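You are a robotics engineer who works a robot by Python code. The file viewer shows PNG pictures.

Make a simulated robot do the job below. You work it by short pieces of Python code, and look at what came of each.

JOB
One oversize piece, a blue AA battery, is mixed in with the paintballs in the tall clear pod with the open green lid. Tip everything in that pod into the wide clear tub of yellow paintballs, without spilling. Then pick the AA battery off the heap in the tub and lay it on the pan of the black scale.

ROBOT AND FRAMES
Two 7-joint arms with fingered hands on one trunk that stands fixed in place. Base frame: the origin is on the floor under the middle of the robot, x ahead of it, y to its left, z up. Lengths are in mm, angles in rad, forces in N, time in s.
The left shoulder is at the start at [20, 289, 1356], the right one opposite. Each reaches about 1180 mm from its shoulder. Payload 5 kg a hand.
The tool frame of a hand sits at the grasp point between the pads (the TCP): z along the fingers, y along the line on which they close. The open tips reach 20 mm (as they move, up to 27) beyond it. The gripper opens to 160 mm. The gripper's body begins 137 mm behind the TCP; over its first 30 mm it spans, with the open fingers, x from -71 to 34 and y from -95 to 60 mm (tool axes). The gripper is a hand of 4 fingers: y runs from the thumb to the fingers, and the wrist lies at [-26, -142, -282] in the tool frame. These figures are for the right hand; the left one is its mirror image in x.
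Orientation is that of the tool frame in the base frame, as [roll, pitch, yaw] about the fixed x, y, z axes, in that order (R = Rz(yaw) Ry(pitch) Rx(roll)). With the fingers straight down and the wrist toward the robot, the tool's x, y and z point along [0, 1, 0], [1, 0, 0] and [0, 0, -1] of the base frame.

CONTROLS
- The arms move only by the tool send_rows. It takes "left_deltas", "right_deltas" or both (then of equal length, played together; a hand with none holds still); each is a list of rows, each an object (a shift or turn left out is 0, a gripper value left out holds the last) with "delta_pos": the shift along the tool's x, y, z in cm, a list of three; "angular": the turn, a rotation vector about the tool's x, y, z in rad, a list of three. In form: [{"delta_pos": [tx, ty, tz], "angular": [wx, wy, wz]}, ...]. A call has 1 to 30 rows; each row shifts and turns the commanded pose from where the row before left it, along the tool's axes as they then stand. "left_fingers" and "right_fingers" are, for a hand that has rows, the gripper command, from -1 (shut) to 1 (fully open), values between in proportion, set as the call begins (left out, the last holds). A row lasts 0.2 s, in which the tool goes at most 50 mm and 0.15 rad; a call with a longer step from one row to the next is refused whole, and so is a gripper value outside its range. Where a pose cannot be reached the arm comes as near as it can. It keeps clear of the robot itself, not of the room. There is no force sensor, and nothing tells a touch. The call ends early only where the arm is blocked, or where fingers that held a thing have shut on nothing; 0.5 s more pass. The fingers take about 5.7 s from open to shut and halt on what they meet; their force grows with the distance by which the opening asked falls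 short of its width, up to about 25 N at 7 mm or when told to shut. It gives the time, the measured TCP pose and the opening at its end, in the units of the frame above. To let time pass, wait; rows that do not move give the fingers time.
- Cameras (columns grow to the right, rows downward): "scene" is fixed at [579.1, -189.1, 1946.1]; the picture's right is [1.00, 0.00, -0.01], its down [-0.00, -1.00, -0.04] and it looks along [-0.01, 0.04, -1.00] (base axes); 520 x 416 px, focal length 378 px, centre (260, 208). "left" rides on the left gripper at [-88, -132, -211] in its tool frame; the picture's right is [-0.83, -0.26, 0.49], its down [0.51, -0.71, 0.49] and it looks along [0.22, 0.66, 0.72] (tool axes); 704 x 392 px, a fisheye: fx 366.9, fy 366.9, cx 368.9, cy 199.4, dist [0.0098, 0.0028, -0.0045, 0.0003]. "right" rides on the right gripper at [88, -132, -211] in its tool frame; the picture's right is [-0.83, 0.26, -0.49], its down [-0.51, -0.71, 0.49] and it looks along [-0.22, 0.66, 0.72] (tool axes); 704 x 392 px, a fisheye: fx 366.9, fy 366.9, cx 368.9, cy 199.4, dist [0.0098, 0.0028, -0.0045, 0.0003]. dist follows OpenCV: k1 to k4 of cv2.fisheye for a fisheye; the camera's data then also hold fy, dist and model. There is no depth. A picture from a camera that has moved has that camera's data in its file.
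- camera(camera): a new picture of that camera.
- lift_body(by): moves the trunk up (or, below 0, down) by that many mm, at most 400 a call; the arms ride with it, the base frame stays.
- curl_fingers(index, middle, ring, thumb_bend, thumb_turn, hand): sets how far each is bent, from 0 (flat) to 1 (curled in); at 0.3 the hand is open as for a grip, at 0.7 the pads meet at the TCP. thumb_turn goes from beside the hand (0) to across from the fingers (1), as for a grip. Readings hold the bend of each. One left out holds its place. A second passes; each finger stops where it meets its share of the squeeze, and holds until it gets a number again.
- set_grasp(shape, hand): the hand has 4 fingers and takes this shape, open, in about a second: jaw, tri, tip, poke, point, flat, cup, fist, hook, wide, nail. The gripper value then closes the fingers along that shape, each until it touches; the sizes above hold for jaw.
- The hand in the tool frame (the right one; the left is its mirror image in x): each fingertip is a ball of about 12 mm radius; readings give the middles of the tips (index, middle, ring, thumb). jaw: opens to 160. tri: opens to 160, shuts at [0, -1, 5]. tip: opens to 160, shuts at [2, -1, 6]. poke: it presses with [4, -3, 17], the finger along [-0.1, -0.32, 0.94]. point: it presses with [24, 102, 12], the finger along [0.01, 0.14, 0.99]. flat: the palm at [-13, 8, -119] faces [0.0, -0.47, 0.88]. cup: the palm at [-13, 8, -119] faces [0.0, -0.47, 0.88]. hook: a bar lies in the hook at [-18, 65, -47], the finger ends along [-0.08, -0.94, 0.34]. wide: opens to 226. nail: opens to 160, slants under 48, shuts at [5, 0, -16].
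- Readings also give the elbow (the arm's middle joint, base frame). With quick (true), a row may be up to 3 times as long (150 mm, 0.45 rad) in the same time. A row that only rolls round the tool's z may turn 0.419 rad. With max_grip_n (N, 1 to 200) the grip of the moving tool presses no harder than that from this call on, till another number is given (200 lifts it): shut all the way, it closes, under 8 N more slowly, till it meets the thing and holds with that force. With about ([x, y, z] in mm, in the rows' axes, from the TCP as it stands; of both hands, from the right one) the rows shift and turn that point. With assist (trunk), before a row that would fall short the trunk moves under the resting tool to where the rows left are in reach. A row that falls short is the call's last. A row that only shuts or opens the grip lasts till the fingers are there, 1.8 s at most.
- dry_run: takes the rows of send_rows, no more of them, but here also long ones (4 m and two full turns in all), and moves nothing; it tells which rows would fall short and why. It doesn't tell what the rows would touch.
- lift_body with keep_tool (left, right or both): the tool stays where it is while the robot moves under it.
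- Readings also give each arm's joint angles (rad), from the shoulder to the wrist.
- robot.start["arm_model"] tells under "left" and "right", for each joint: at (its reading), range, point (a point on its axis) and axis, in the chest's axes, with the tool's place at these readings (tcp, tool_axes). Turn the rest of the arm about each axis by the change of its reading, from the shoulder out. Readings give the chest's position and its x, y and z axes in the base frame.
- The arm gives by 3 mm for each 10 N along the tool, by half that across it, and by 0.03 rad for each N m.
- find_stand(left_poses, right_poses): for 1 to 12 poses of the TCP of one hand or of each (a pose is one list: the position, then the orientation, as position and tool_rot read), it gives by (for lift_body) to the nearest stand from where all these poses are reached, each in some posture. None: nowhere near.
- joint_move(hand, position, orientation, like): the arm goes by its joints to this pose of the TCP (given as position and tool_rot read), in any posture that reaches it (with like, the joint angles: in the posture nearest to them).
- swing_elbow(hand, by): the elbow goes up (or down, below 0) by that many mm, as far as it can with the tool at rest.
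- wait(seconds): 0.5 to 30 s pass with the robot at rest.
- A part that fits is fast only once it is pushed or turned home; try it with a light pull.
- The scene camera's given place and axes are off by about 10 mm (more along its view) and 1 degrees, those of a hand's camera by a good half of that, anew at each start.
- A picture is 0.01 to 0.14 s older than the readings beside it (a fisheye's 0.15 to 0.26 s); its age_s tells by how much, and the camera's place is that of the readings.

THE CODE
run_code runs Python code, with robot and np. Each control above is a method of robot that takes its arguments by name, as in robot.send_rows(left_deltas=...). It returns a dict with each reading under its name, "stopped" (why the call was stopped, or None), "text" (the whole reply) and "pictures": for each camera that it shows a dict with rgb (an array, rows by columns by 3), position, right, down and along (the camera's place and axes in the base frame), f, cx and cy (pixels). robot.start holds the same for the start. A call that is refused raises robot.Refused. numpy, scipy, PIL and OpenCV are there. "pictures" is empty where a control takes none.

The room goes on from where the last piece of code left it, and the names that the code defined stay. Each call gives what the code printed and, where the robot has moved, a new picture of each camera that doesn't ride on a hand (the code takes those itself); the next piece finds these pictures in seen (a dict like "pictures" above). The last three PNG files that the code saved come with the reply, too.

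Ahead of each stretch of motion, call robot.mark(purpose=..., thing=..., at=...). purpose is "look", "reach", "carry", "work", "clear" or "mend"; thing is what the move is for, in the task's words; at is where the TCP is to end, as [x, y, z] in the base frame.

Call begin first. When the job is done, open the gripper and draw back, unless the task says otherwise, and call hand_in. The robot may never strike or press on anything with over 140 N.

Request:
begin()

```text
The code runs in /workdir/runs/start0.
clock: 0.0
left_position: [778.1, 111.2, 1196.4]
left_tool_rot: [-3.14, 0.002, 1.572]
left_width: 159.5
left_shape: jaw
left_bend: [0.3, 0.3, 0.3, 0.3, 0.97]
left_fingertips: [[-10.9, 91.3, 5.6], [18.3, 92.3, 5.8], [48.2, 92.9, -0.1], [-1.0, -92.6, 3.4]]
left_joint angles: [2.375, 0.278, 0.686, 1.648, 1.709, 0.726, -1.904]
left_elbow: [341.8, 391.6, 1652.1]
right_position: [598.1, -456.4, 1227.2]
right_tool_rot: [-3.138, 0.0, 1.57]
right_width: 159.7
right_shape: jaw
right_bend: [0.3, 0.3, 0.3, 0.3, 0.97]
right_fingertips: [[10.4, 90.3, 5.6], [-18.7, 91.6, 5.8], [-48.8, 93.3, -0.1], [-0.3, -92.6, 2.9]]
right_joint angles: [2.981, 0.319, -0.276, 2.091, -0.058, -0.192, -0.361]
right_elbow: [119.5, -437.7, 1767.8]
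trunk travel left (down, up): [-358.0, 332.0]
chest position: [9.5, -2.4, 1355.7]
chest axes: [[1.0, 0.0, -0.0071], [0.0, 1.0, 0.0016], [0.0071, -0.0016, 1.0]]
at 0 s; pictures: scene
```

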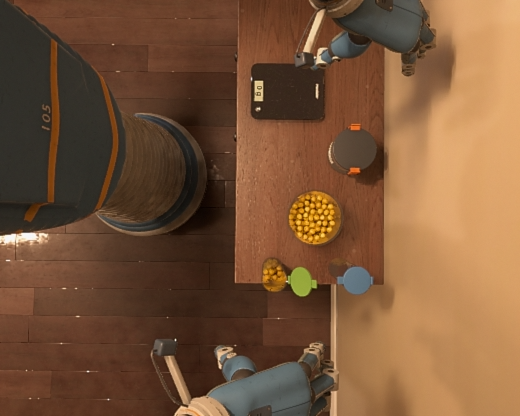

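```python
from PIL import Image
import json
print(robot.start.keys())
print(robot.start['text'])
print(robot.start['arm_model'])
P={}
for c in ['scene','left','right']:
    r=robot.camera(camera=c)
    p=r['pictures'][c]; P[c]=p
    print(c,{k:(v if k!='rgb' else v.shape) for k,v in p.items()})
im=Image.fromarray(P['scene']['rgb']).crop((220,150,400,320)).resize((1080,1020),Image.LANCZOS); im.save('s.png')
Image.fromarray(P['left']['rgb']).resize((1408,784),Image.LANCZOS).save('l.png')
Image.fromarray(P['right']['rgb']).resize((1408,784),Image.LANCZOS).save('r.png')
```

```text
dict_keys(['stopped', 'text', 'clock', 'left_position', 'left_tool_rot', 'left_width', 'left_shape', 'left_bend', 'left_fingertips', 'left_joint angles', 'left_elbow', 'right_position', 'right_tool_rot', 'right_width', 'right_shape', 'right_bend', 'right_fingertips', 'right_joint angles', 'right_elbow', 'trunk travel left (down, up)', 'chest position', 'chest axes', 'pictures', 'arm_model'])
clock: 0.0
left_position: [778.1, 111.2, 1196.4]
left_tool_rot: [-3.14, 0.002, 1.572]
left_width: 159.5
left_shape: jaw
left_bend: [0.3, 0.3, 0.3, 0.3, 0.97]
left_fingertips: [[-10.9, 91.3, 5.6], [18.3, 92.3, 5.8], [48.2, 92.9, -0.1], [-1.0, -92.6, 3.4]]
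left_joint angles: [2.375, 0.278, 0.686, 1.648, 1.709, 0.726, -1.904]
left_elbow: [341.8, 391.6, 1652.1]
right_position: [598.1, -456.4, 1227.2]
right_tool_rot: [-3.138, 0.0, 1.57]
right_width: 159.7
right_shape: jaw
right_bend: [0.3, 0.3, 0.3, 0.3, 0.97]
right_fingertips: [[10.4, 90.3, 5.6], [-18.7, 91.6, 5.8], [-48.8, 93.3, -0.1], [-0.3, -92.6, 2.9]]
right_joint angles: [2.981, 0.319, -0.276, 2.091, -0.058, -0.192, -0.361]
right_elbow: [119.5, -437.7, 1767.8]
trunk travel left (down, up): [-358.0, 332.0]
chest position: [9.5, -2.4, 1355.7]
chest axes: [[1.0, 0.0, -0.0071], [0.0, 1.0, 0.0016], [0.0071, -0.0016, 1.0]]
{'left': {'at': [2.37592, 0.27838, 0.68591, 1.64689, 1.70815, 0.72641, -1.90381], 'range': [[-1.15192, 2.96706], [-0.40143, 2.56563], [-2.56563, 2.56563], [0.03491, 2.51327], [-2.86234, 2.86234], [-2.00713, 2.00713], [-3.00197, 3.00197]], 'point': [[10.4, 210.4, 0.7], [10.4, 291.2, 0.5], [99.2, 328.2, 94.1], [329.8, 393.5, 298.4], [437.6, 318.3, 261.1], [614.1, 141.8, 132.8], [647.8, 141.7, 89.3]], 'axis': [[0.0, -1.0, 0.0016], [-0.7258, 0.0011, 0.6879], [-0.6614, -0.2758, -0.6974], [0.3135, 0.7431, -0.5912], [-0.629, 0.6289, 0.457], [0.7476, 0.3283, 0.5774], [-0.6118, 0.002, 0.791]], 'slides': [False, False, False, False, False, False, False], 'tcp': [760.1, 114.7, -147.3], 'tool_axes': [[0.0001, 1.0, -0.0024], [0.9999, -0.0001, 0.0125], [0.0125, -0.0024, -0.9999]]}, 'right': {'at': [2.98137, 0.32009, -0.27576, 2.0916, -0.05829, -0.19129, -0.36198], 'range': [[-1.15192, 2.96706], [-0.40143, 2.56563], [-2.56563, 2.56563], [0.03491, 2.51327], [-2.86234, 2.86234], [-2.00713, 2.00713], [-3.00197, 3.00197]], 'point': [[10.4, -206.1, 1.3], [10.4, -286.9, 1.5], [29.8, -328.9, 127.4], [107.6, -435.9, 413.2], [226.1, -458.9, 349.3], [434.3, -478.1, 161.9], [467.9,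 -478.2, 118.4]], 'axis': [[0.0, -1.0, 0.0016], [0.9883, -0.0003, -0.1525], [0.1448, -0.3132, 0.9386], [0.3152, 0.9138, 0.2563], [0.7415, -0.0687, -0.6674], [-0.2802, -0.9355, -0.2151], [0.6121, -0.0015, -0.7907]], 'slides': [False, False, False, False, False, False, False], 'tcp': [580.4, -452.3, -118.2], 'tool_axes': [[0.0002, 1.0, -0.0018], [0.9999, -0.0002, 0.013], [0.013, -0.0018, -0.9999]]}}
scene {'position': array([ 579.1, -189.1, 1946.1]), 'right': array([ 0.9999,  0.    , -0.0102]), 'down': array([-4.000e-04, -9.993e-01, -3.660e-02]), 'along': array([-0.0102,  0.0366, -0.9993]), 'f': 377.5, 'cx': 260.0, 'cy': 208.0, 'age_s': 0.018, 'rgb': (416, 520, 3)}
left {'position': array([ 645. ,   22.8, 1407.1]), 'right': array([-0.2595, -0.8338, -0.4873]), 'down': array([-0.71  ,  0.5068, -0.489 ]), 'along': array([ 0.6547,  0.219 , -0.7235]), 'f': 366.9, 'cx': 368.9, 'cy': 199.4, 'fy': 366.9, 'dist': array([ 0.0098,  0.0028, -0.0045,  0.0003]), 'model': 'fisheye', 'age_s': 0.257, 'rgb': (392, 704, 3)}
right {'position': array([ 467.1, -368.6, 1436.9]), 'right': array([ 0.259 , -0.8356,  0.4845]), 'down': array([-0.7091, -0.5051, -0.4921]), 'along': array([ 0.6559, -0.2161, -0.7233]), 'f': 366.9, 'cx': 368.9, 'cy': 199.4, 'fy': 366.9, 'dist': array([ 0.0098,  0.0028, -0.0045,  0.0003]), 'model': 'fisheye', 'age_s': 0.187, 'rgb': (392, 704, 3)}
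at 0 s; pictures: s.png, l.png, r.png
```

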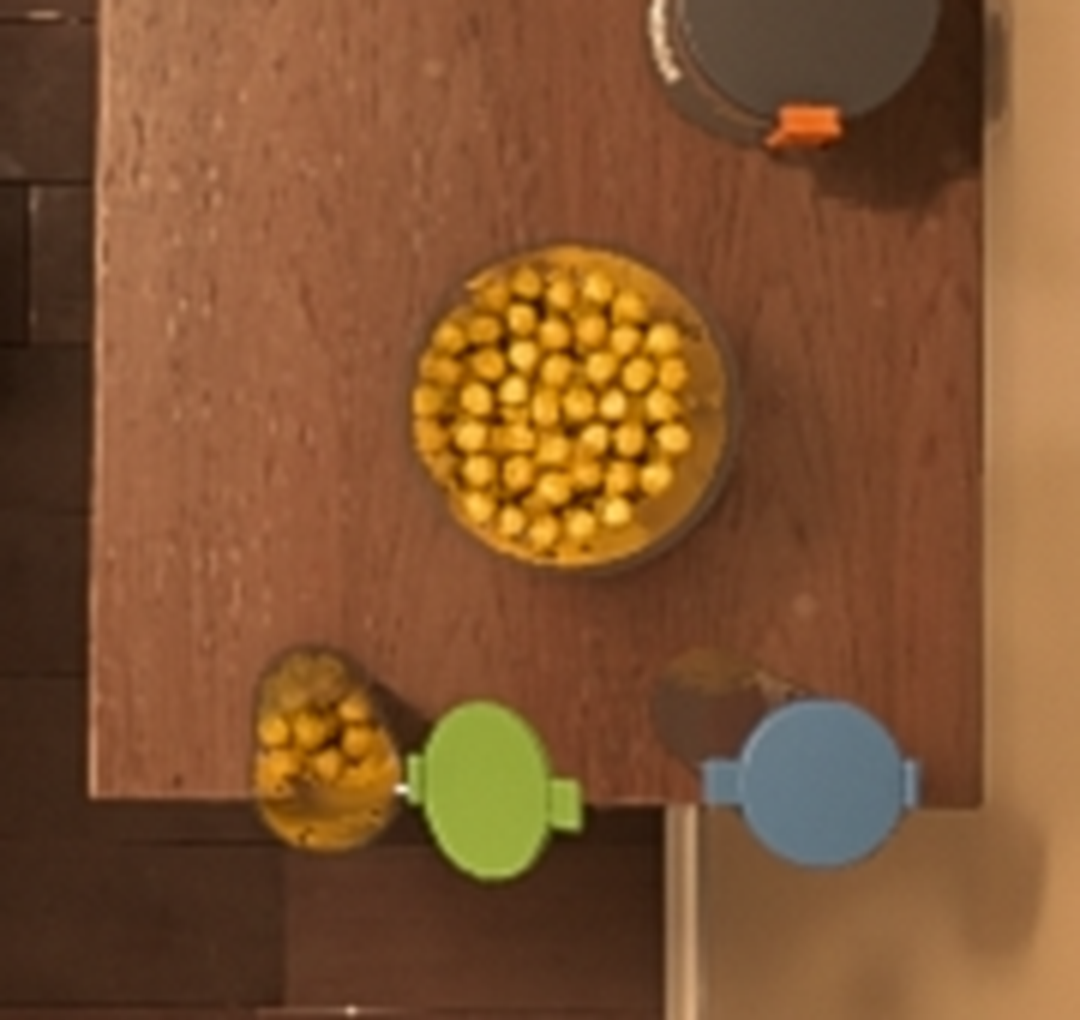

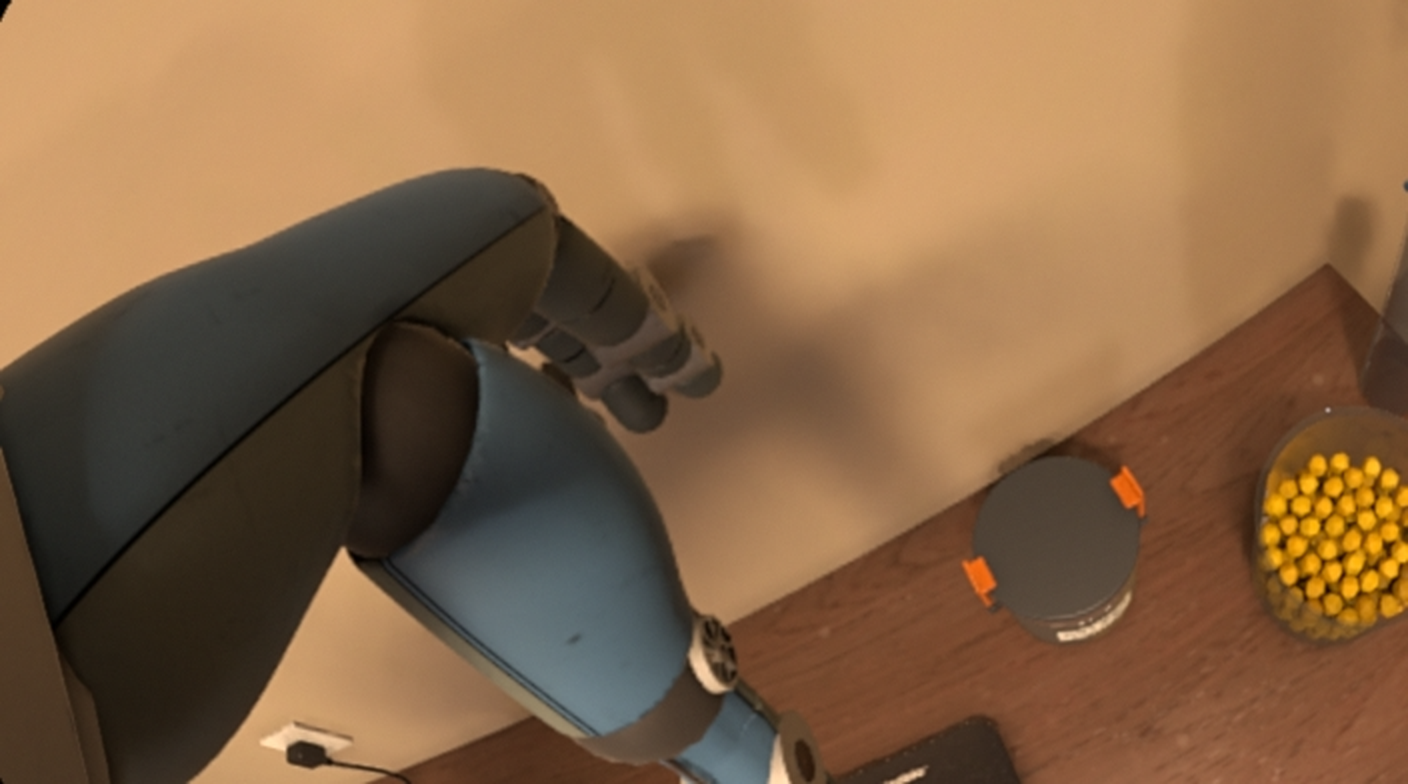

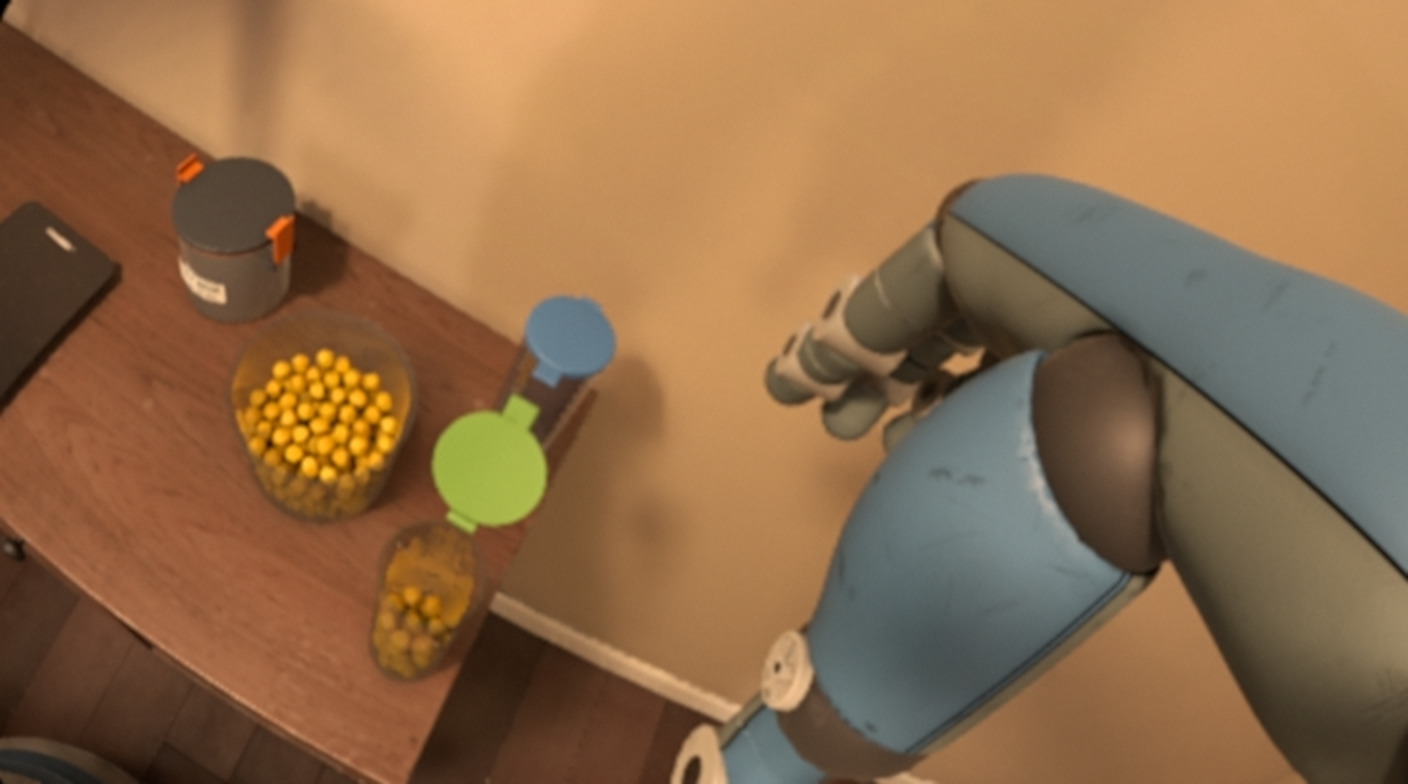

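```python
import cv2
from PIL import ImageDraw
from scipy.spatial.transform import Rotation as Rot
def ray(p,u,v):
    if p.get('model')=='fisheye':
        K=np.array([[p['f'],0,p['cx']],[0,p['fy'],p['cy']],[0,0,1]])
        xy=cv2.fisheye.undistortPoints(np.array([[[u,v]]],float),K,np.array(p['dist'],float))[0,0]
    else:
        xy=[(u-p['cx'])/p['f'],(v-p['cy'])/p['f']]
    d=xy[0]*p['right']+xy[1]*p['down']+p['along']
    return np.array(p['position'],float),d/np.linalg.norm(d)
def proj(p,X):
    X=np.atleast_2d(np.array(X,float))-p['position']
    c=np.stack([X@p['right'],X@p['down'],X@p['along']],1)
    if p.get('model')=='fisheye':
        r=np.hypot(c[:,0],c[:,1]); th=np.arctan2(r,c[:,2]); k=p['dist']
        td=th*(1+k[0]*th**2+k[1]*th**4+k[2]*th**6+k[3]*th**8)
        s=td/np.maximum(r,1e-9)
        return np.stack([p['cx']+p['f']*c[:,0]*s,p['cy']+p['fy']*c[:,1]*s],1)
    return np.stack([p['cx']+p['f']*c[:,0]/c[:,2],p['cy']+p['f']*c[:,1]/c[:,2]],1)
def onz(p,u,v,z):
    o,d=ray(p,u,v); return o+d*(z-o[2])/d[2]
def tri(obs):
    A=np.zeros((3,3));b=np.zeros(3);R=[]
    for p,u,v in obs:
        o,d=ray(p,u,v);M=np.eye(3)-np.outer(d,d);A+=M;b+=M@o;R.append((o,M))
    X=np.linalg.solve(A,b)
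    return X,[round(float(np.linalg.norm(M@(X-o))),1) for o,M in R]
def zoom(p,box,s,name,grid=10,pts=None,lines=None,gain=1.0):
    rgb=np.clip(p['rgb'].astype(float)*gain,0,255).astype(np.uint8)
    im=Image.fromarray(rgb).crop(box); im=im.resize((im.width*s,im.height*s),Image.BICUBIC)
    d=ImageDraw.Draw(im)
    f=lambda u,v:((u+0.5-box[0])*s,(v+0.5-box[1])*s)
    if grid:
        for u in range(-(-box[0]//grid)*grid,box[2],grid):
            x=f(u,0)[0]; d.line([(x,0),(x,8)],fill='white'); d.text((x-8,10),str(u),fill='white')
        for v in range(-(-box[1]//grid)*grid,box[3],grid):
            y=f(0,v)[1]; d.line([(0,y),(8,y)],fill='white'); d.text((10,y-5),str(v),fill='white')
    if pts is not None:
        for u,v in proj(p,pts):
            x,y=f(u,v); d.ellipse([x-1.5,y-1.5,x+1.5,y+1.5],fill='cyan')
    if lines is not None:
        for L in lines:
            d.line([f(u,v) for u,v in proj(p,L)],fill='cyan')
    im.save(name)
zoom(P['right'],(100,135,320,350),5,'a.png',gain=1.3)
zoom(P['scene'],(225,50,395,310),5,'b.png',gain=1.2)
zoom(P['left'],(470,110,704,392),4,'c.png',gain=1.3)
```

```text
at 0 s; pictures: a.png, b.png, c.png
```

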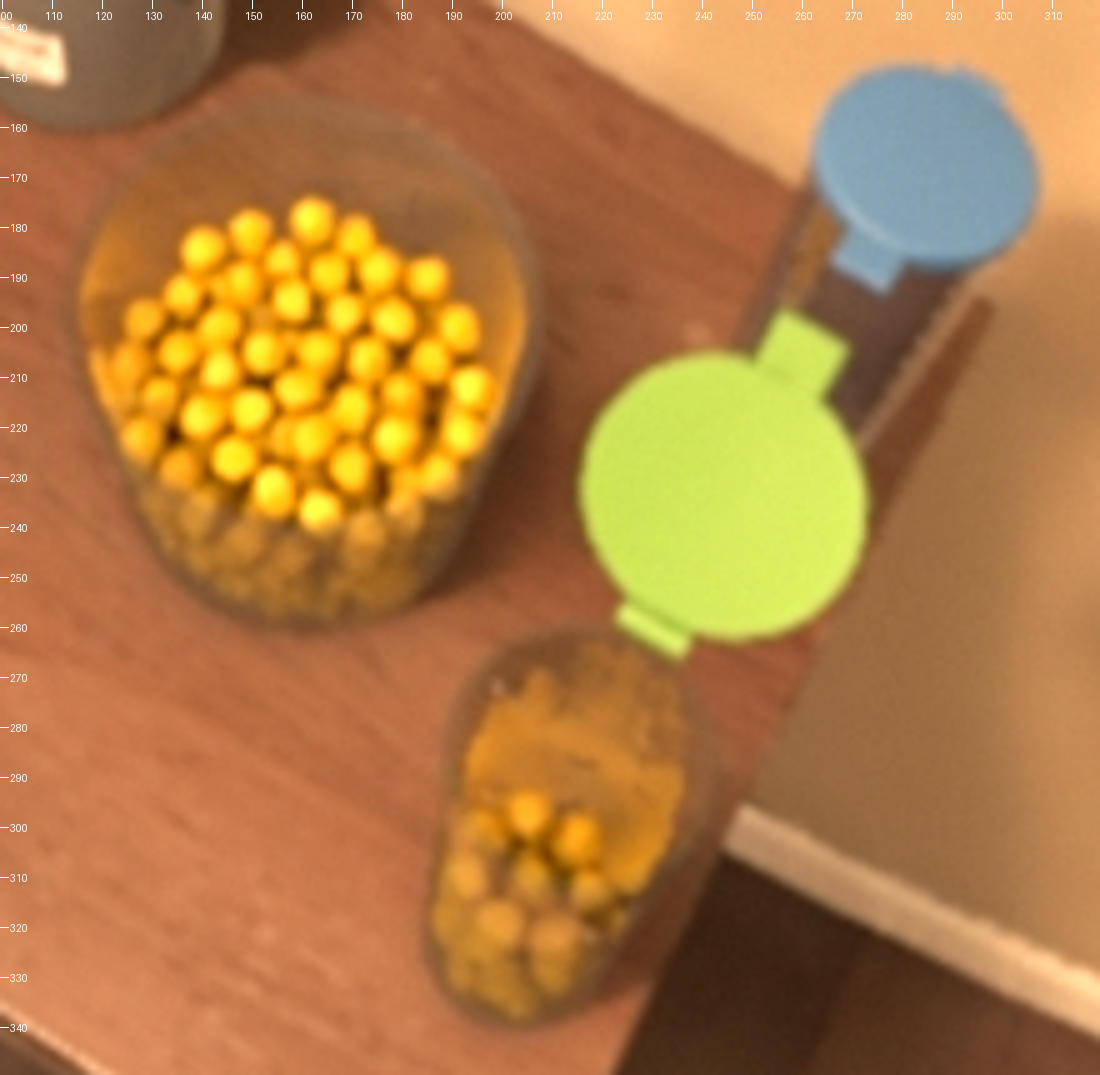

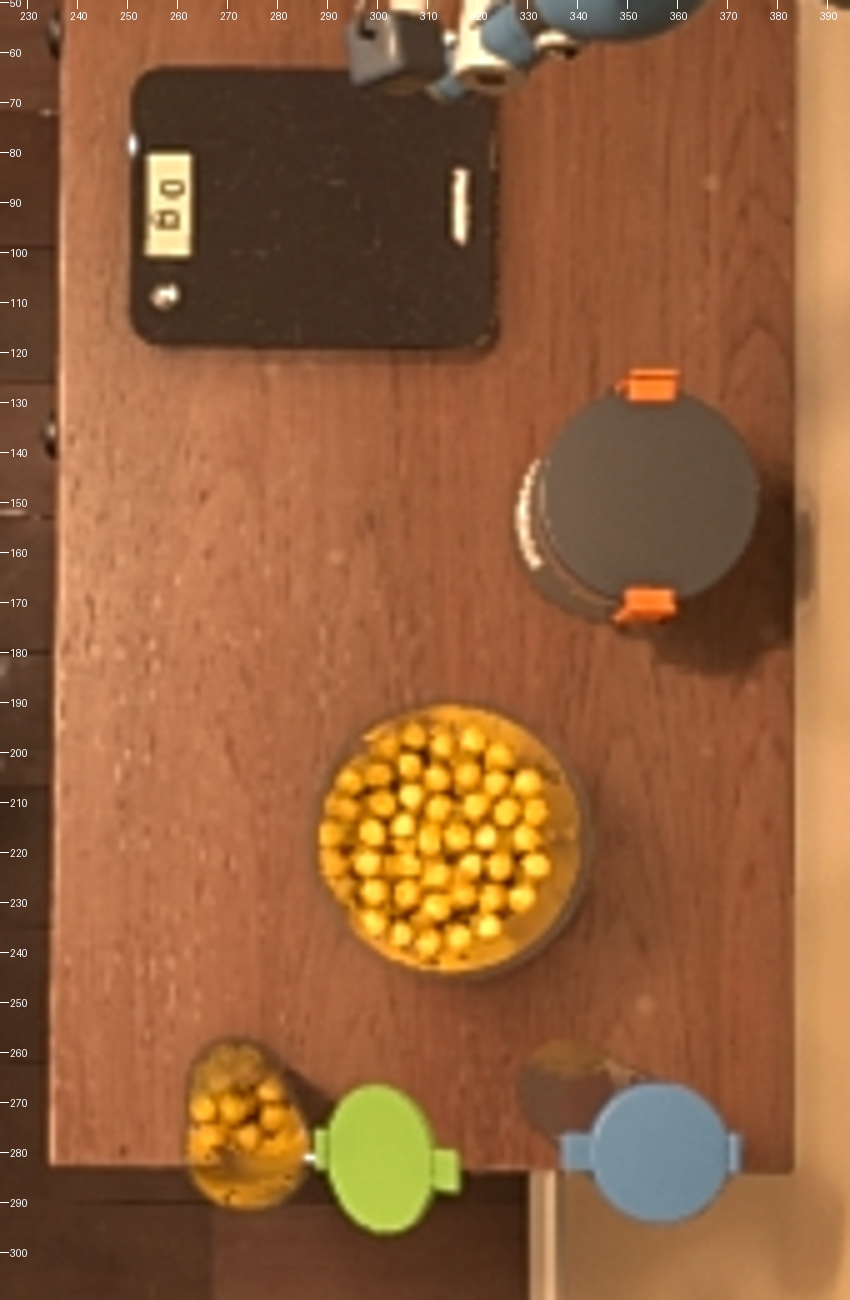

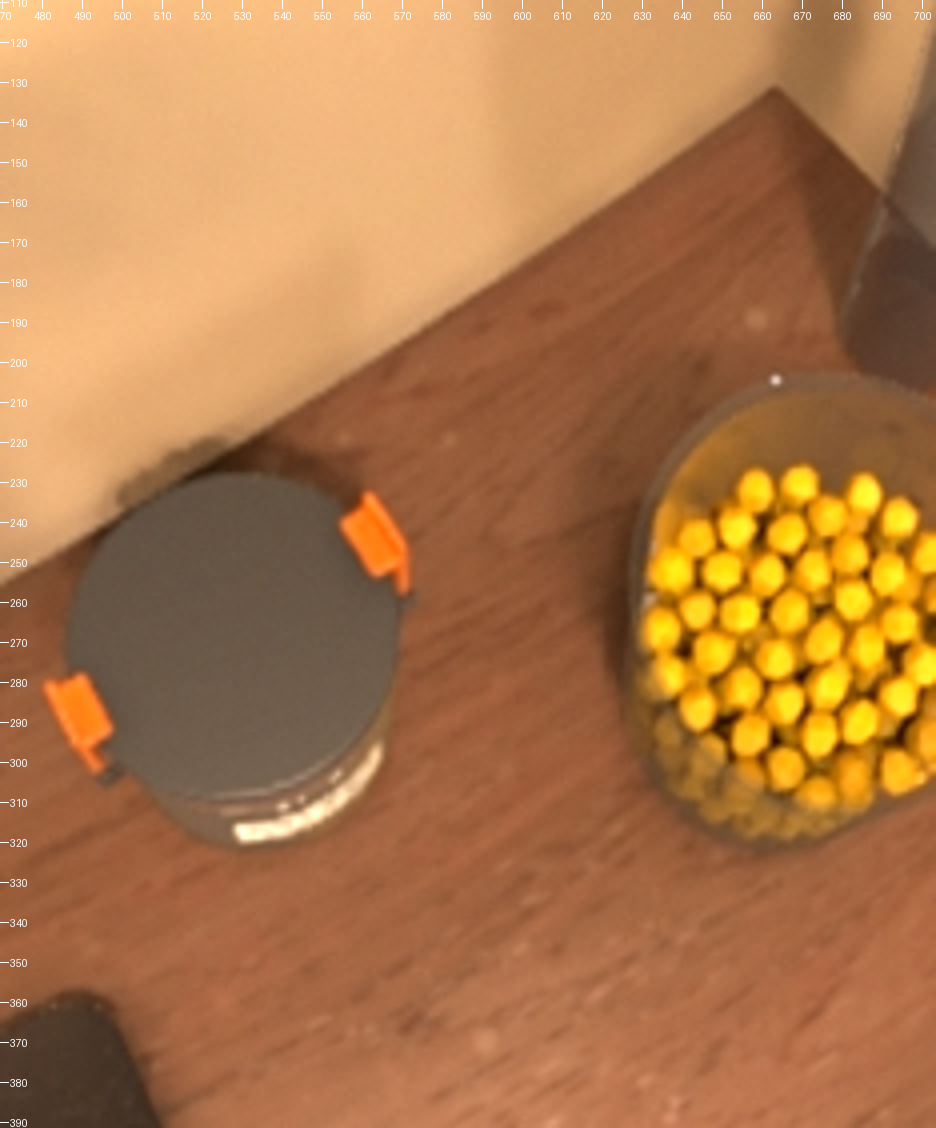

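```python
zoom(P['right'],(0,60,200,290),5,'a.png',gain=1.3)
S,Rr,L=P['scene'],P['right'],P['left']
for n,o in dict(corner=[(S,383.3,283.8),(Rr,297.5,194),(L,663.5,131)],spot=[(S,353.5,250),(Rr,239,201),(L,658.5,189)],spot2=[(S,292,161),(Rr,73,202),(L,591,370)],
  clip1=[(S,355,126.5),(Rr,94.5,84),(L,489,287)],clip2=[(S,354.5,170),(L,562,243)],blue=[(S,356.5,280),(Rr,285,167)],tab=[(S,314,283.5),(Rr,260.5,205)],hinge=[(S,288.7,279.5),(Rr,230,260.5)]).items():
    print(n,tri(o))
zoom(P['right'],(160,240,280,392),7,'b.png',gain=1.3)
zoom(P['scene'],(250,245,330,305),12,'c.png',gain=1.2,grid=5)
```

```text
corner (array([ 939.46422827, -388.69058856,  810.87338424]), [15.5, 13.9, 3.3])
spot (array([ 853.6219523 , -291.30371526,  805.98725213]), [18.3, 14.6, 4.8])
spot2 (array([667.58826533, -19.70309975, 788.38134206]), [17.7, 9.0, 9.5])
clip1 (array([833.64356213,  59.31128172, 910.83761501]), [14.5, 7.2, 7.9])
clip2 (array([810.64370244, -56.66155536, 978.21845768]), [1.4, 1.4])
blue (array([ 809.18099631, -343.48741994, 1018.56784176]), [13.3, 13.3])
tab (array([ 699.92015556, -344.02114101, 1065.94179431]), [13.1, 13.1])
hinge (array([ 646.77677642, -344.33767896,  998.7729689 ]), [12.8, 12.8])
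at 0 s; pictures: a.png, b.png, c.png
```

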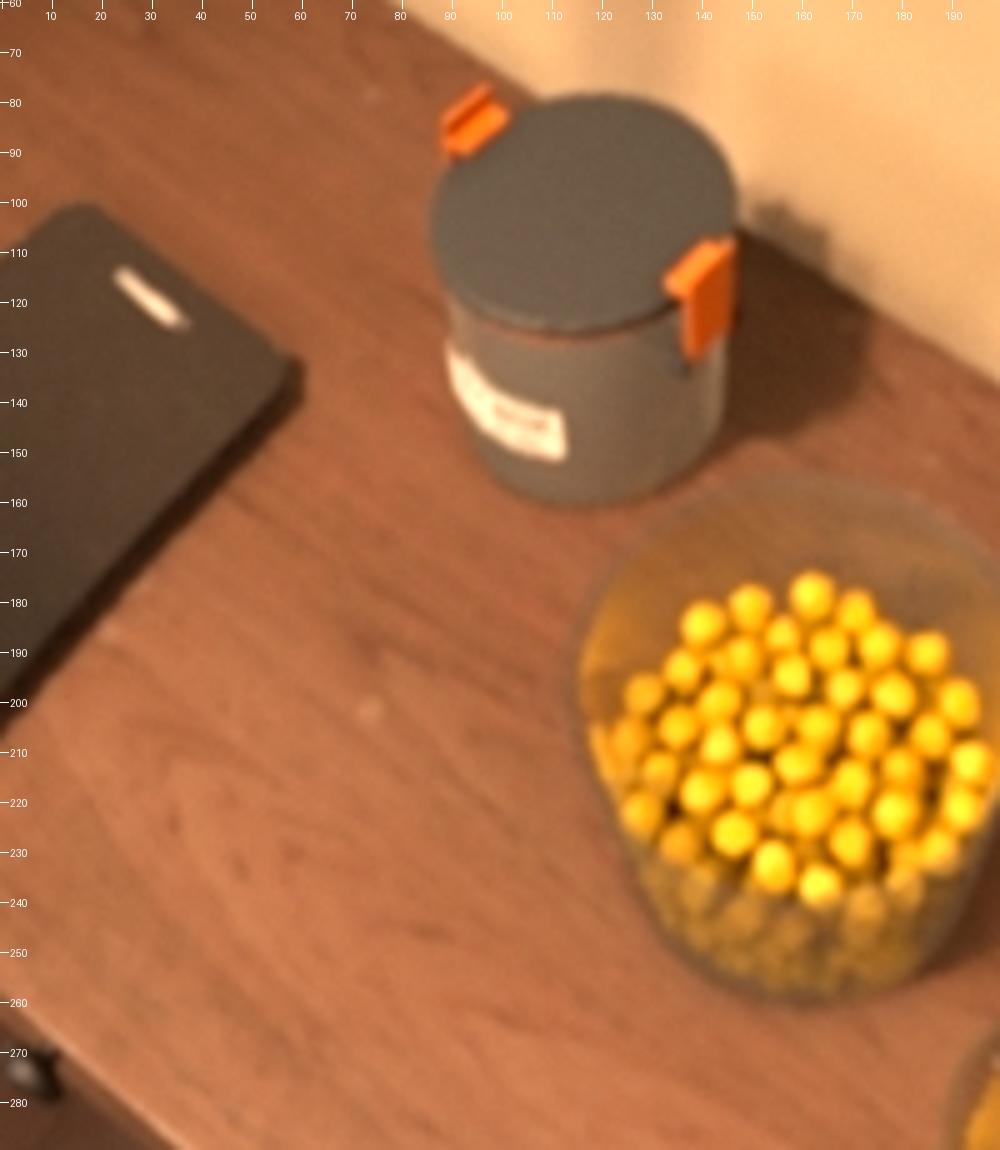

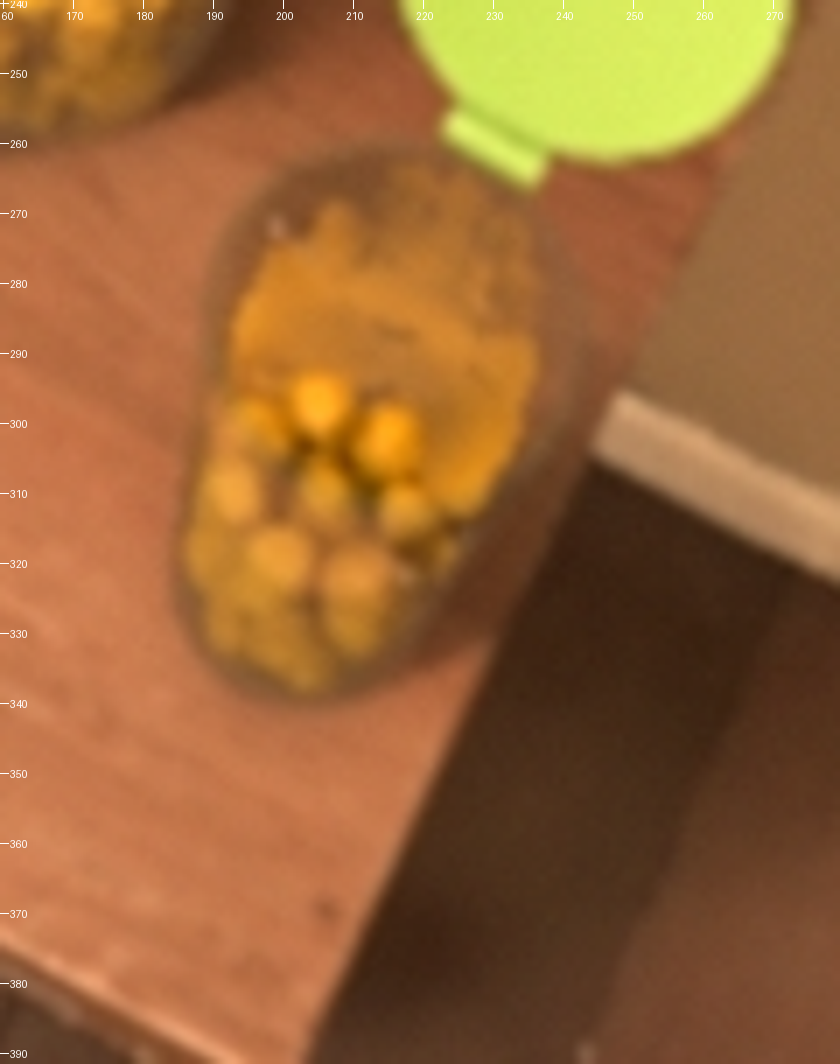

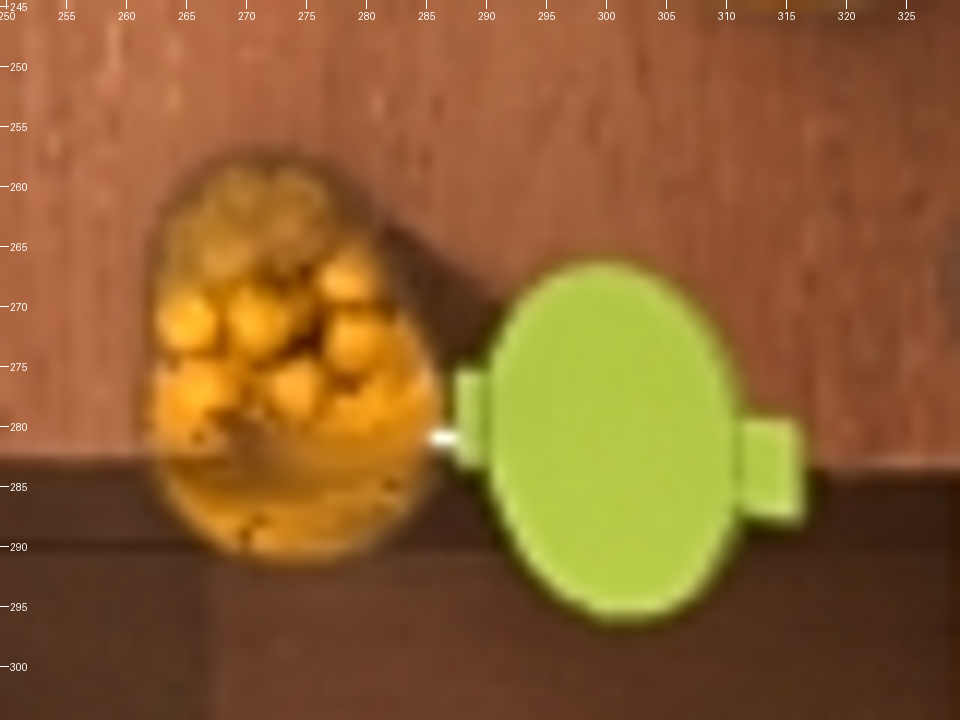

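```python
st=robot.start
def Rof(e): return Rot.from_euler('xyz',e).as_matrix()
def tips(r,h): return np.array(r[h+'_position'])+np.array(r[h+'_fingertips'])@Rof(r[h+'_tool_rot']).T
def sph(p,c,r=12):
    d=c-p['position'];d/=np.linalg.norm(d);a=np.cross(d,[0.3,0.5,1]);a/=np.linalg.norm(a);b=np.cross(d,a)
    t=np.linspace(0,2*np.pi,30)[:,None];return c+r*(np.cos(t)*a+np.sin(t)*b)
zoom(Rr,(360,130,480,240),8,'a.png',gain=1.4,lines=[sph(Rr,c) for c in tips(st,'right')])
zoom(S,(200,330,350,416),7,'b.png',gain=1.3,lines=[sph(S,c) for c in tips(st,'right')])
zoom(S,(290,0,450,90),7,'c1.png',gain=1.3,lines=[sph(S,c) for c in tips(st,'left')])
zoom(L,(260,140,400,230),7,'c2.png',gain=1.4,lines=[sph(L,c) for c in tips(st,'left')])
def stack(ns,out):
    ims=[Image.open(n) for n in ns];W=max(i.width for i in ims);H=sum(i.height for i in ims)
    o=Image.new('RGB',(W,H));y=0
    for i in ims:o.paste(i,(0,y));y+=i.height
    o.save(out)
stack(['c1.png','c2.png'],'c.png')
Image.open('a.png').copy().save('a.png');Image.open('b.png').copy().save('b.png')
```

```text
at 0 s; pictures: c.png, a.png, b.png
```

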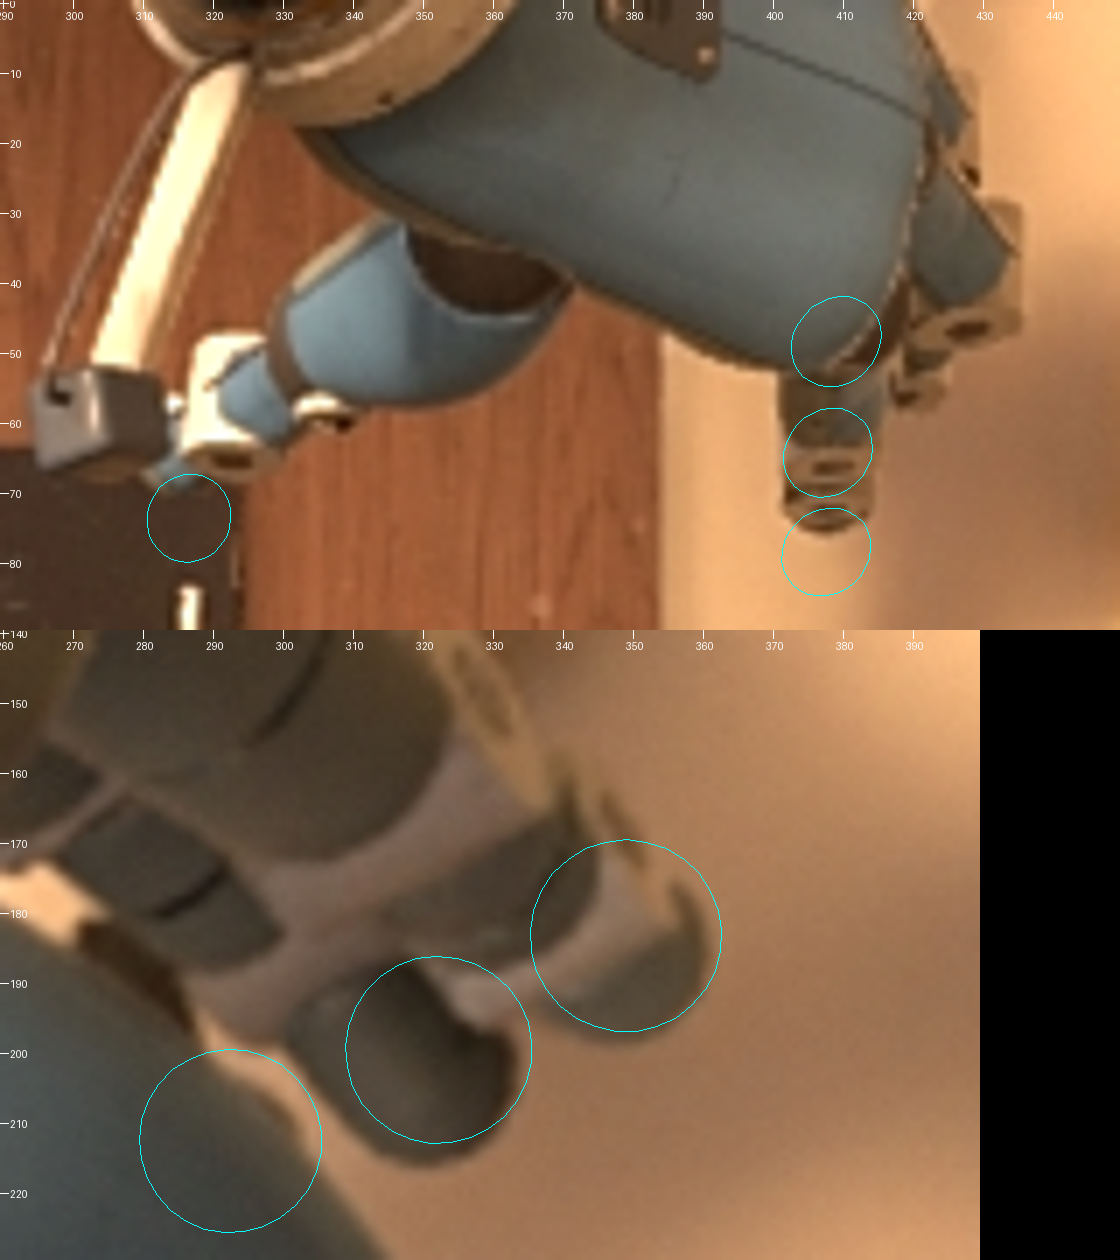

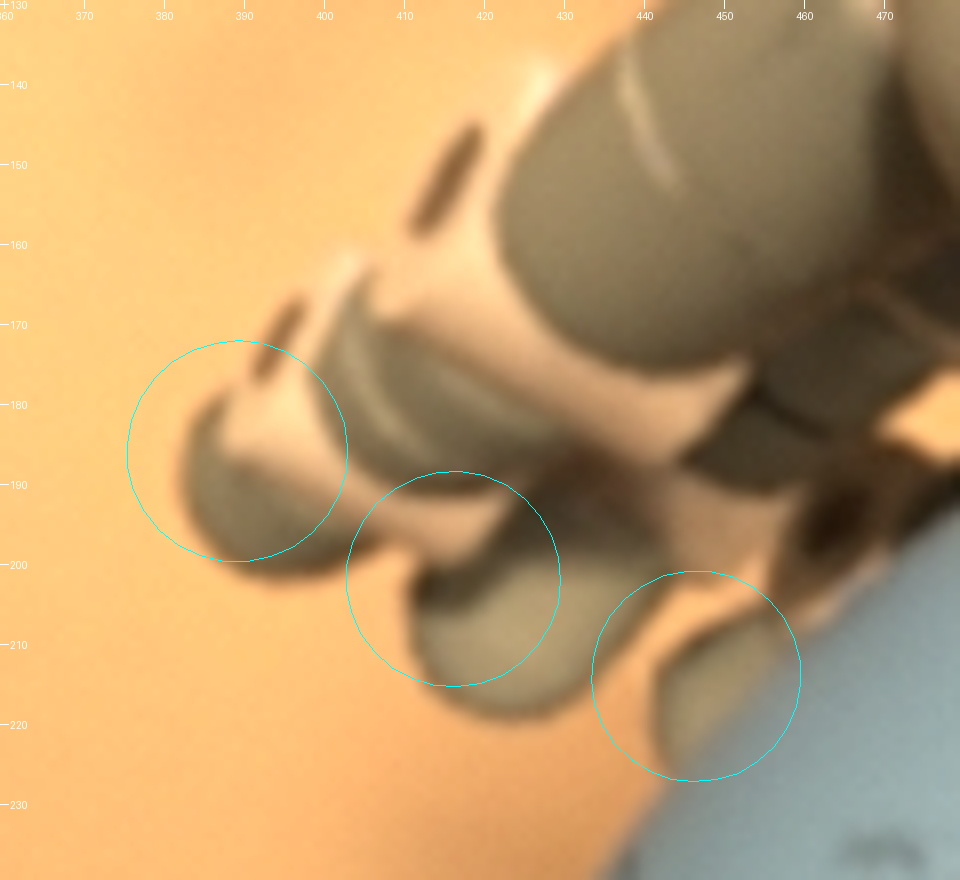

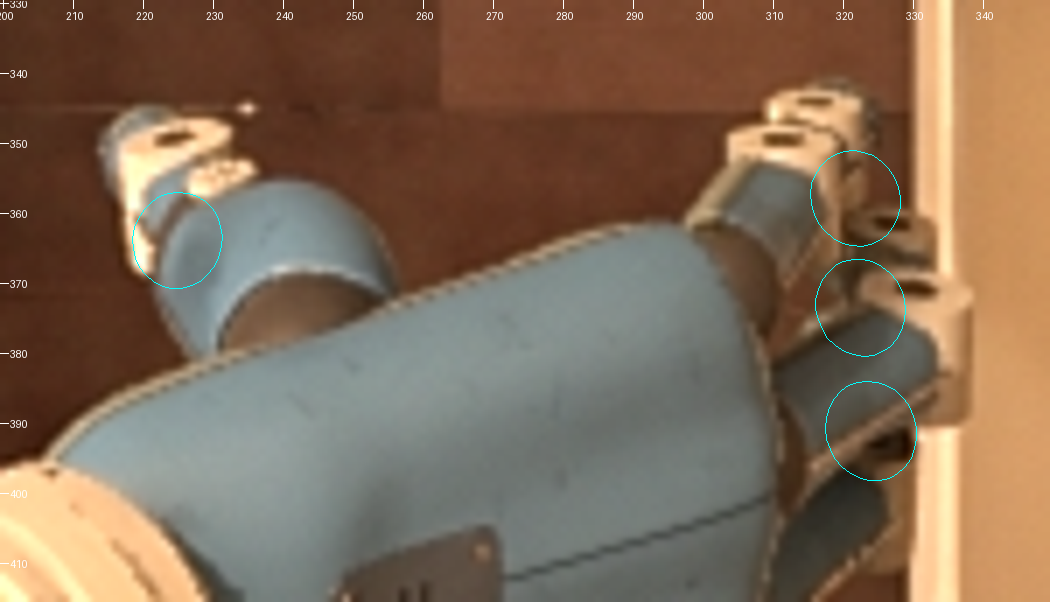

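```python
from scipy.optimize import least_squares
def corr(p,c):
    # c: 6 values in the camera's own axes (shift mm, rotvec)
    q=dict(p);B=np.stack([p['right'],p['down'],p['along']],1)
    u,_,vt=np.linalg.svd(B);B=u@vt
    B2=B@Rot.from_rotvec(c[3:]).as_matrix()
    q['position']=p['position']+B@c[:3];q['right'],q['down'],q['along']=B2.T
    return q
IM={'S':(S,0),'R':(Rr,1),'L':(L,2)}
tr,tl=tips(st,'right'),tips(st,'left')
KN=[('S',tr[3],220.3,351.3,1.2),('S',tr[0],318,347,1.2),('S',tl[0],407.5,69.5,1.2),('S',tl[3],314.5,63.5,1.5),
('R',tr[0],395.5,189,1.2),('R',tr[1],424,206,1.2),('R',tr[2],454.5,218,1.5),('L',tl[0],347,185,1.2),('L',tl[1],320,202.5,1.2)]
FE=dict(T_corner=[('S',383.3,283.8),('R',297.5,194),('L',663.5,131)],T_spot=[('S',353.5,250),('R',239,201),('L',658.5,189)],T_spot2=[('S',292,161),('R',73.5,201.5),('L',591,370)],
 T_spot3=[('S',249.3,279.5),('R',206,369.5)],T_spot4=[('S',366.7,86),('R',74,78.5)],
 clip1=[('S',355,126.5),('R',94.5,84),('L',489,287)],clip2=[('S',354.5,170),('L',562,243),('R',139.5,113)],blue=[('S',356.5,280),('R',285,167)],tab=[('S',313.8,283.5),('R',260.5,205)],hinge=[('S',288.7,279.5),('R',230,260.5)],
 logo=[('S',316.5,90.5),('R',29.5,119)],bluetab=[('S',339.7,279.8),('R',273,186.5)],lidc=[('S',300.5,281.3),('R',244.3,233.7)],canc=[('S',354.5,148.5),('R',116.3,102),('L',527.5,267.5)])
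def bundle():
    names=list(FE)
    X0=[tri([(IM[i][0],u,v) for i,u,v in FE[n]])[0] for n in names]
    def res(x):
        C=x[:18].reshape(3,6);zt=x[18];X=x[19:].reshape(-1,3)
        cam={k:corr(p,C[i]) for k,(p,i) in IM.items()}
        r=list(C[0]/[7,7,12,.012,.012,.012])+list(C[1]/[4,4,4,.008,.008,.008])+list(C[2]/[4,4,4,.008,.008,.008])
        for k,Xk,u,v,s in KN: r+=list((proj(cam[k],Xk)[0]-[u,v])/s)
        for n,Xn in zip(names,X):
            for k,u,v in FE[n]: r+=list((proj(cam[k],Xn)[0]-[u,v])/(0.5 if k[0]=='S' else 0.8))
            if n.startswith('T_'): r.append((Xn[2]-zt)/0.5)
        return np.array(r)
    s=least_squares(res,np.r_[np.zeros(18),800,np.ravel(X0)],x_scale='jac')
    x=s.x;cov=np.linalg.inv(s.jac.T@s.jac);sd=np.sqrt(np.diag(cov))
    np.set_printoptions(precision=3,suppress=True)
    print('cost',s.cost,len(s.fun),'zt',x[18],sd[18]);print(x[:18].reshape(3,6))
    for i,n in enumerate(names):print(n,x[19+3*i:22+3*i].round(1),sd[19+3*i:22+3*i].round(1))
    print('max res',np.abs(s.fun).max(),np.abs(s.fun).argmax())
    return x[:18].reshape(3,6),x[18],dict(zip(names,x[19:].reshape(-1,3)))
CC,ZT,XF=bundle()
Sc,Rc,Lc=corr(S,CC[0]),corr(Rr,CC[1]),corr(L,CC[2])
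```

```text
cost 10.60506462525482 109 zt 804.6645495834979 6.931899768322086
[[ 2.966  7.828  0.172 -0.015  0.003 -0.009]
 [-3.129 -3.14   4.653  0.001 -0.007  0.005]
 [ 1.573 -1.545  1.225  0.001  0.     0.003]]
T_corner [ 945.9 -395.6  804.7] [4.4 2.7 6.9]
T_spot [ 857.1 -296.9  804.7] [3.7 2.1 6.9]
T_spot2 [668.4 -29.1 804.6] [2.5 2.  6.9]
T_spot3 [ 542.9 -388.8  804.6] [2.3 2.3 7. ]
T_spot4 [894.6 200.9 804.7] [3.9 3.5 7. ]
clip1 [830.2  49.  923.2] [3.1 1.9 6.4]
clip2 [830.5 -69.1 922.8] [2.9 1.4 5.5]
blue [ 810.7 -349.5 1024.9] [2.8 1.5 4.4]
tab [ 700.3 -350.1 1077.3] [2.1 1.2 3.9]
hinge [ 646.2 -350.  1021.5] [2.1 1.4 5.1]
logo [740.3 180.6 820.9] [3.2 3.8 8.3]
bluetab [ 770.  -349.5 1025. ] [2.6 1.4 4.4]
lidc [ 672.5 -349.8 1049.6] [2.1 1.3 4.4]
canc [830.9 -10.2 913. ] [3.  1.6 6. ]
max res 1.267203164825634 3
at 0 s; pictures: none, as the robot has not moved
```

```python
def circ(c,r,n=40,R=np.eye(3)):
    t=np.linspace(0,2*np.pi,n);return np.array(c,float)+np.stack([r*np.cos(t),r*np.sin(t),0*t],1)@R.T
def fitc(obs,x0,z=None):
    def res(x):
        zz=x[3] if z is None else z
        return [np.linalg.norm(onz(p,u,v,zz)[:2]-x[:2])-x[2] for p,u,v in obs]
    s=least_squares(res,x0);return s.x.round(1),np.round(s.fun,1)
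print('podtop',fitc([(Sc,261.3,279),(Sc,274,292),(Sc,286.8,279),(Sc,265,288),(Rc,215,260),(Rc,188.5,285),(Rc,244,290),(Rc,195,269),(Rc,238,307)],[610,-350,32,1020]))
print('podbot',fitc([(Sc,271.5,256.6),(Sc,264,260.5),(Sc,279,259.5),(Rc,204,340.5),(Rc,184,322),(Rc,190,335),(Rc,217,335)],[610,-350,32],z=ZT))
print('tubtop',fitc([(Sc,315,189.5),(Sc,343,217),(Sc,315,245.5),(Sc,287.5,217),(Rc,160,153.5),(Rc,113,195),(Rc,208.5,197),(Rc,190,163),(Rc,128,165),(Lc,675,202),(Lc,627,255),(Lc,642,218)],[720,-200,75,940]))
print('tubbot',fitc([(Rc,162,261),(Rc,140,254),(Rc,183,254),(Rc,130,243),(Lc,660,323),(Lc,640,315),(Lc,628,297)],[720,-200,70],z=ZT))
lines=[circ([611,-350,1020],32),circ([611,-350,ZT],30),circ([724,-200,940],75),circ([724,-200,ZT],65)]
zoom(Rc,(100,135,320,350),5,'a.png',gain=1.3,lines=lines)
zoom(Sc,(250,180,380,305),8,'b.png',gain=1.2,lines=lines)
```

```text
podtop (array([ 611.4, -350.4,   32.7, 1013.8]), array([-1.2, -0.1, -1.5, -0.7,  0.6,  0.8,  0.3,  0.2,  1.6]))
podbot (array([ 611.6, -350.2,   31.3]), array([ 0.2,  0.1, -0.5, -0.6,  0.4, -0.2,  0.5]))
tubtop (array([ 723.6, -199. ,   75.8,  922.2]), array([-0.2, -0.1,  0.2, -1.3,  0.1,  1. ,  1.1,  0.2,  0.2, -0.1,  0.8,
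       -1.7]))
tubbot (array([ 723.9, -199.2,   65.9]), array([-0.2, -0.9,  0.6, -0.8,  1.5,  0.9, -1. ]))
at 0 s; pictures: a.png, b.png
```

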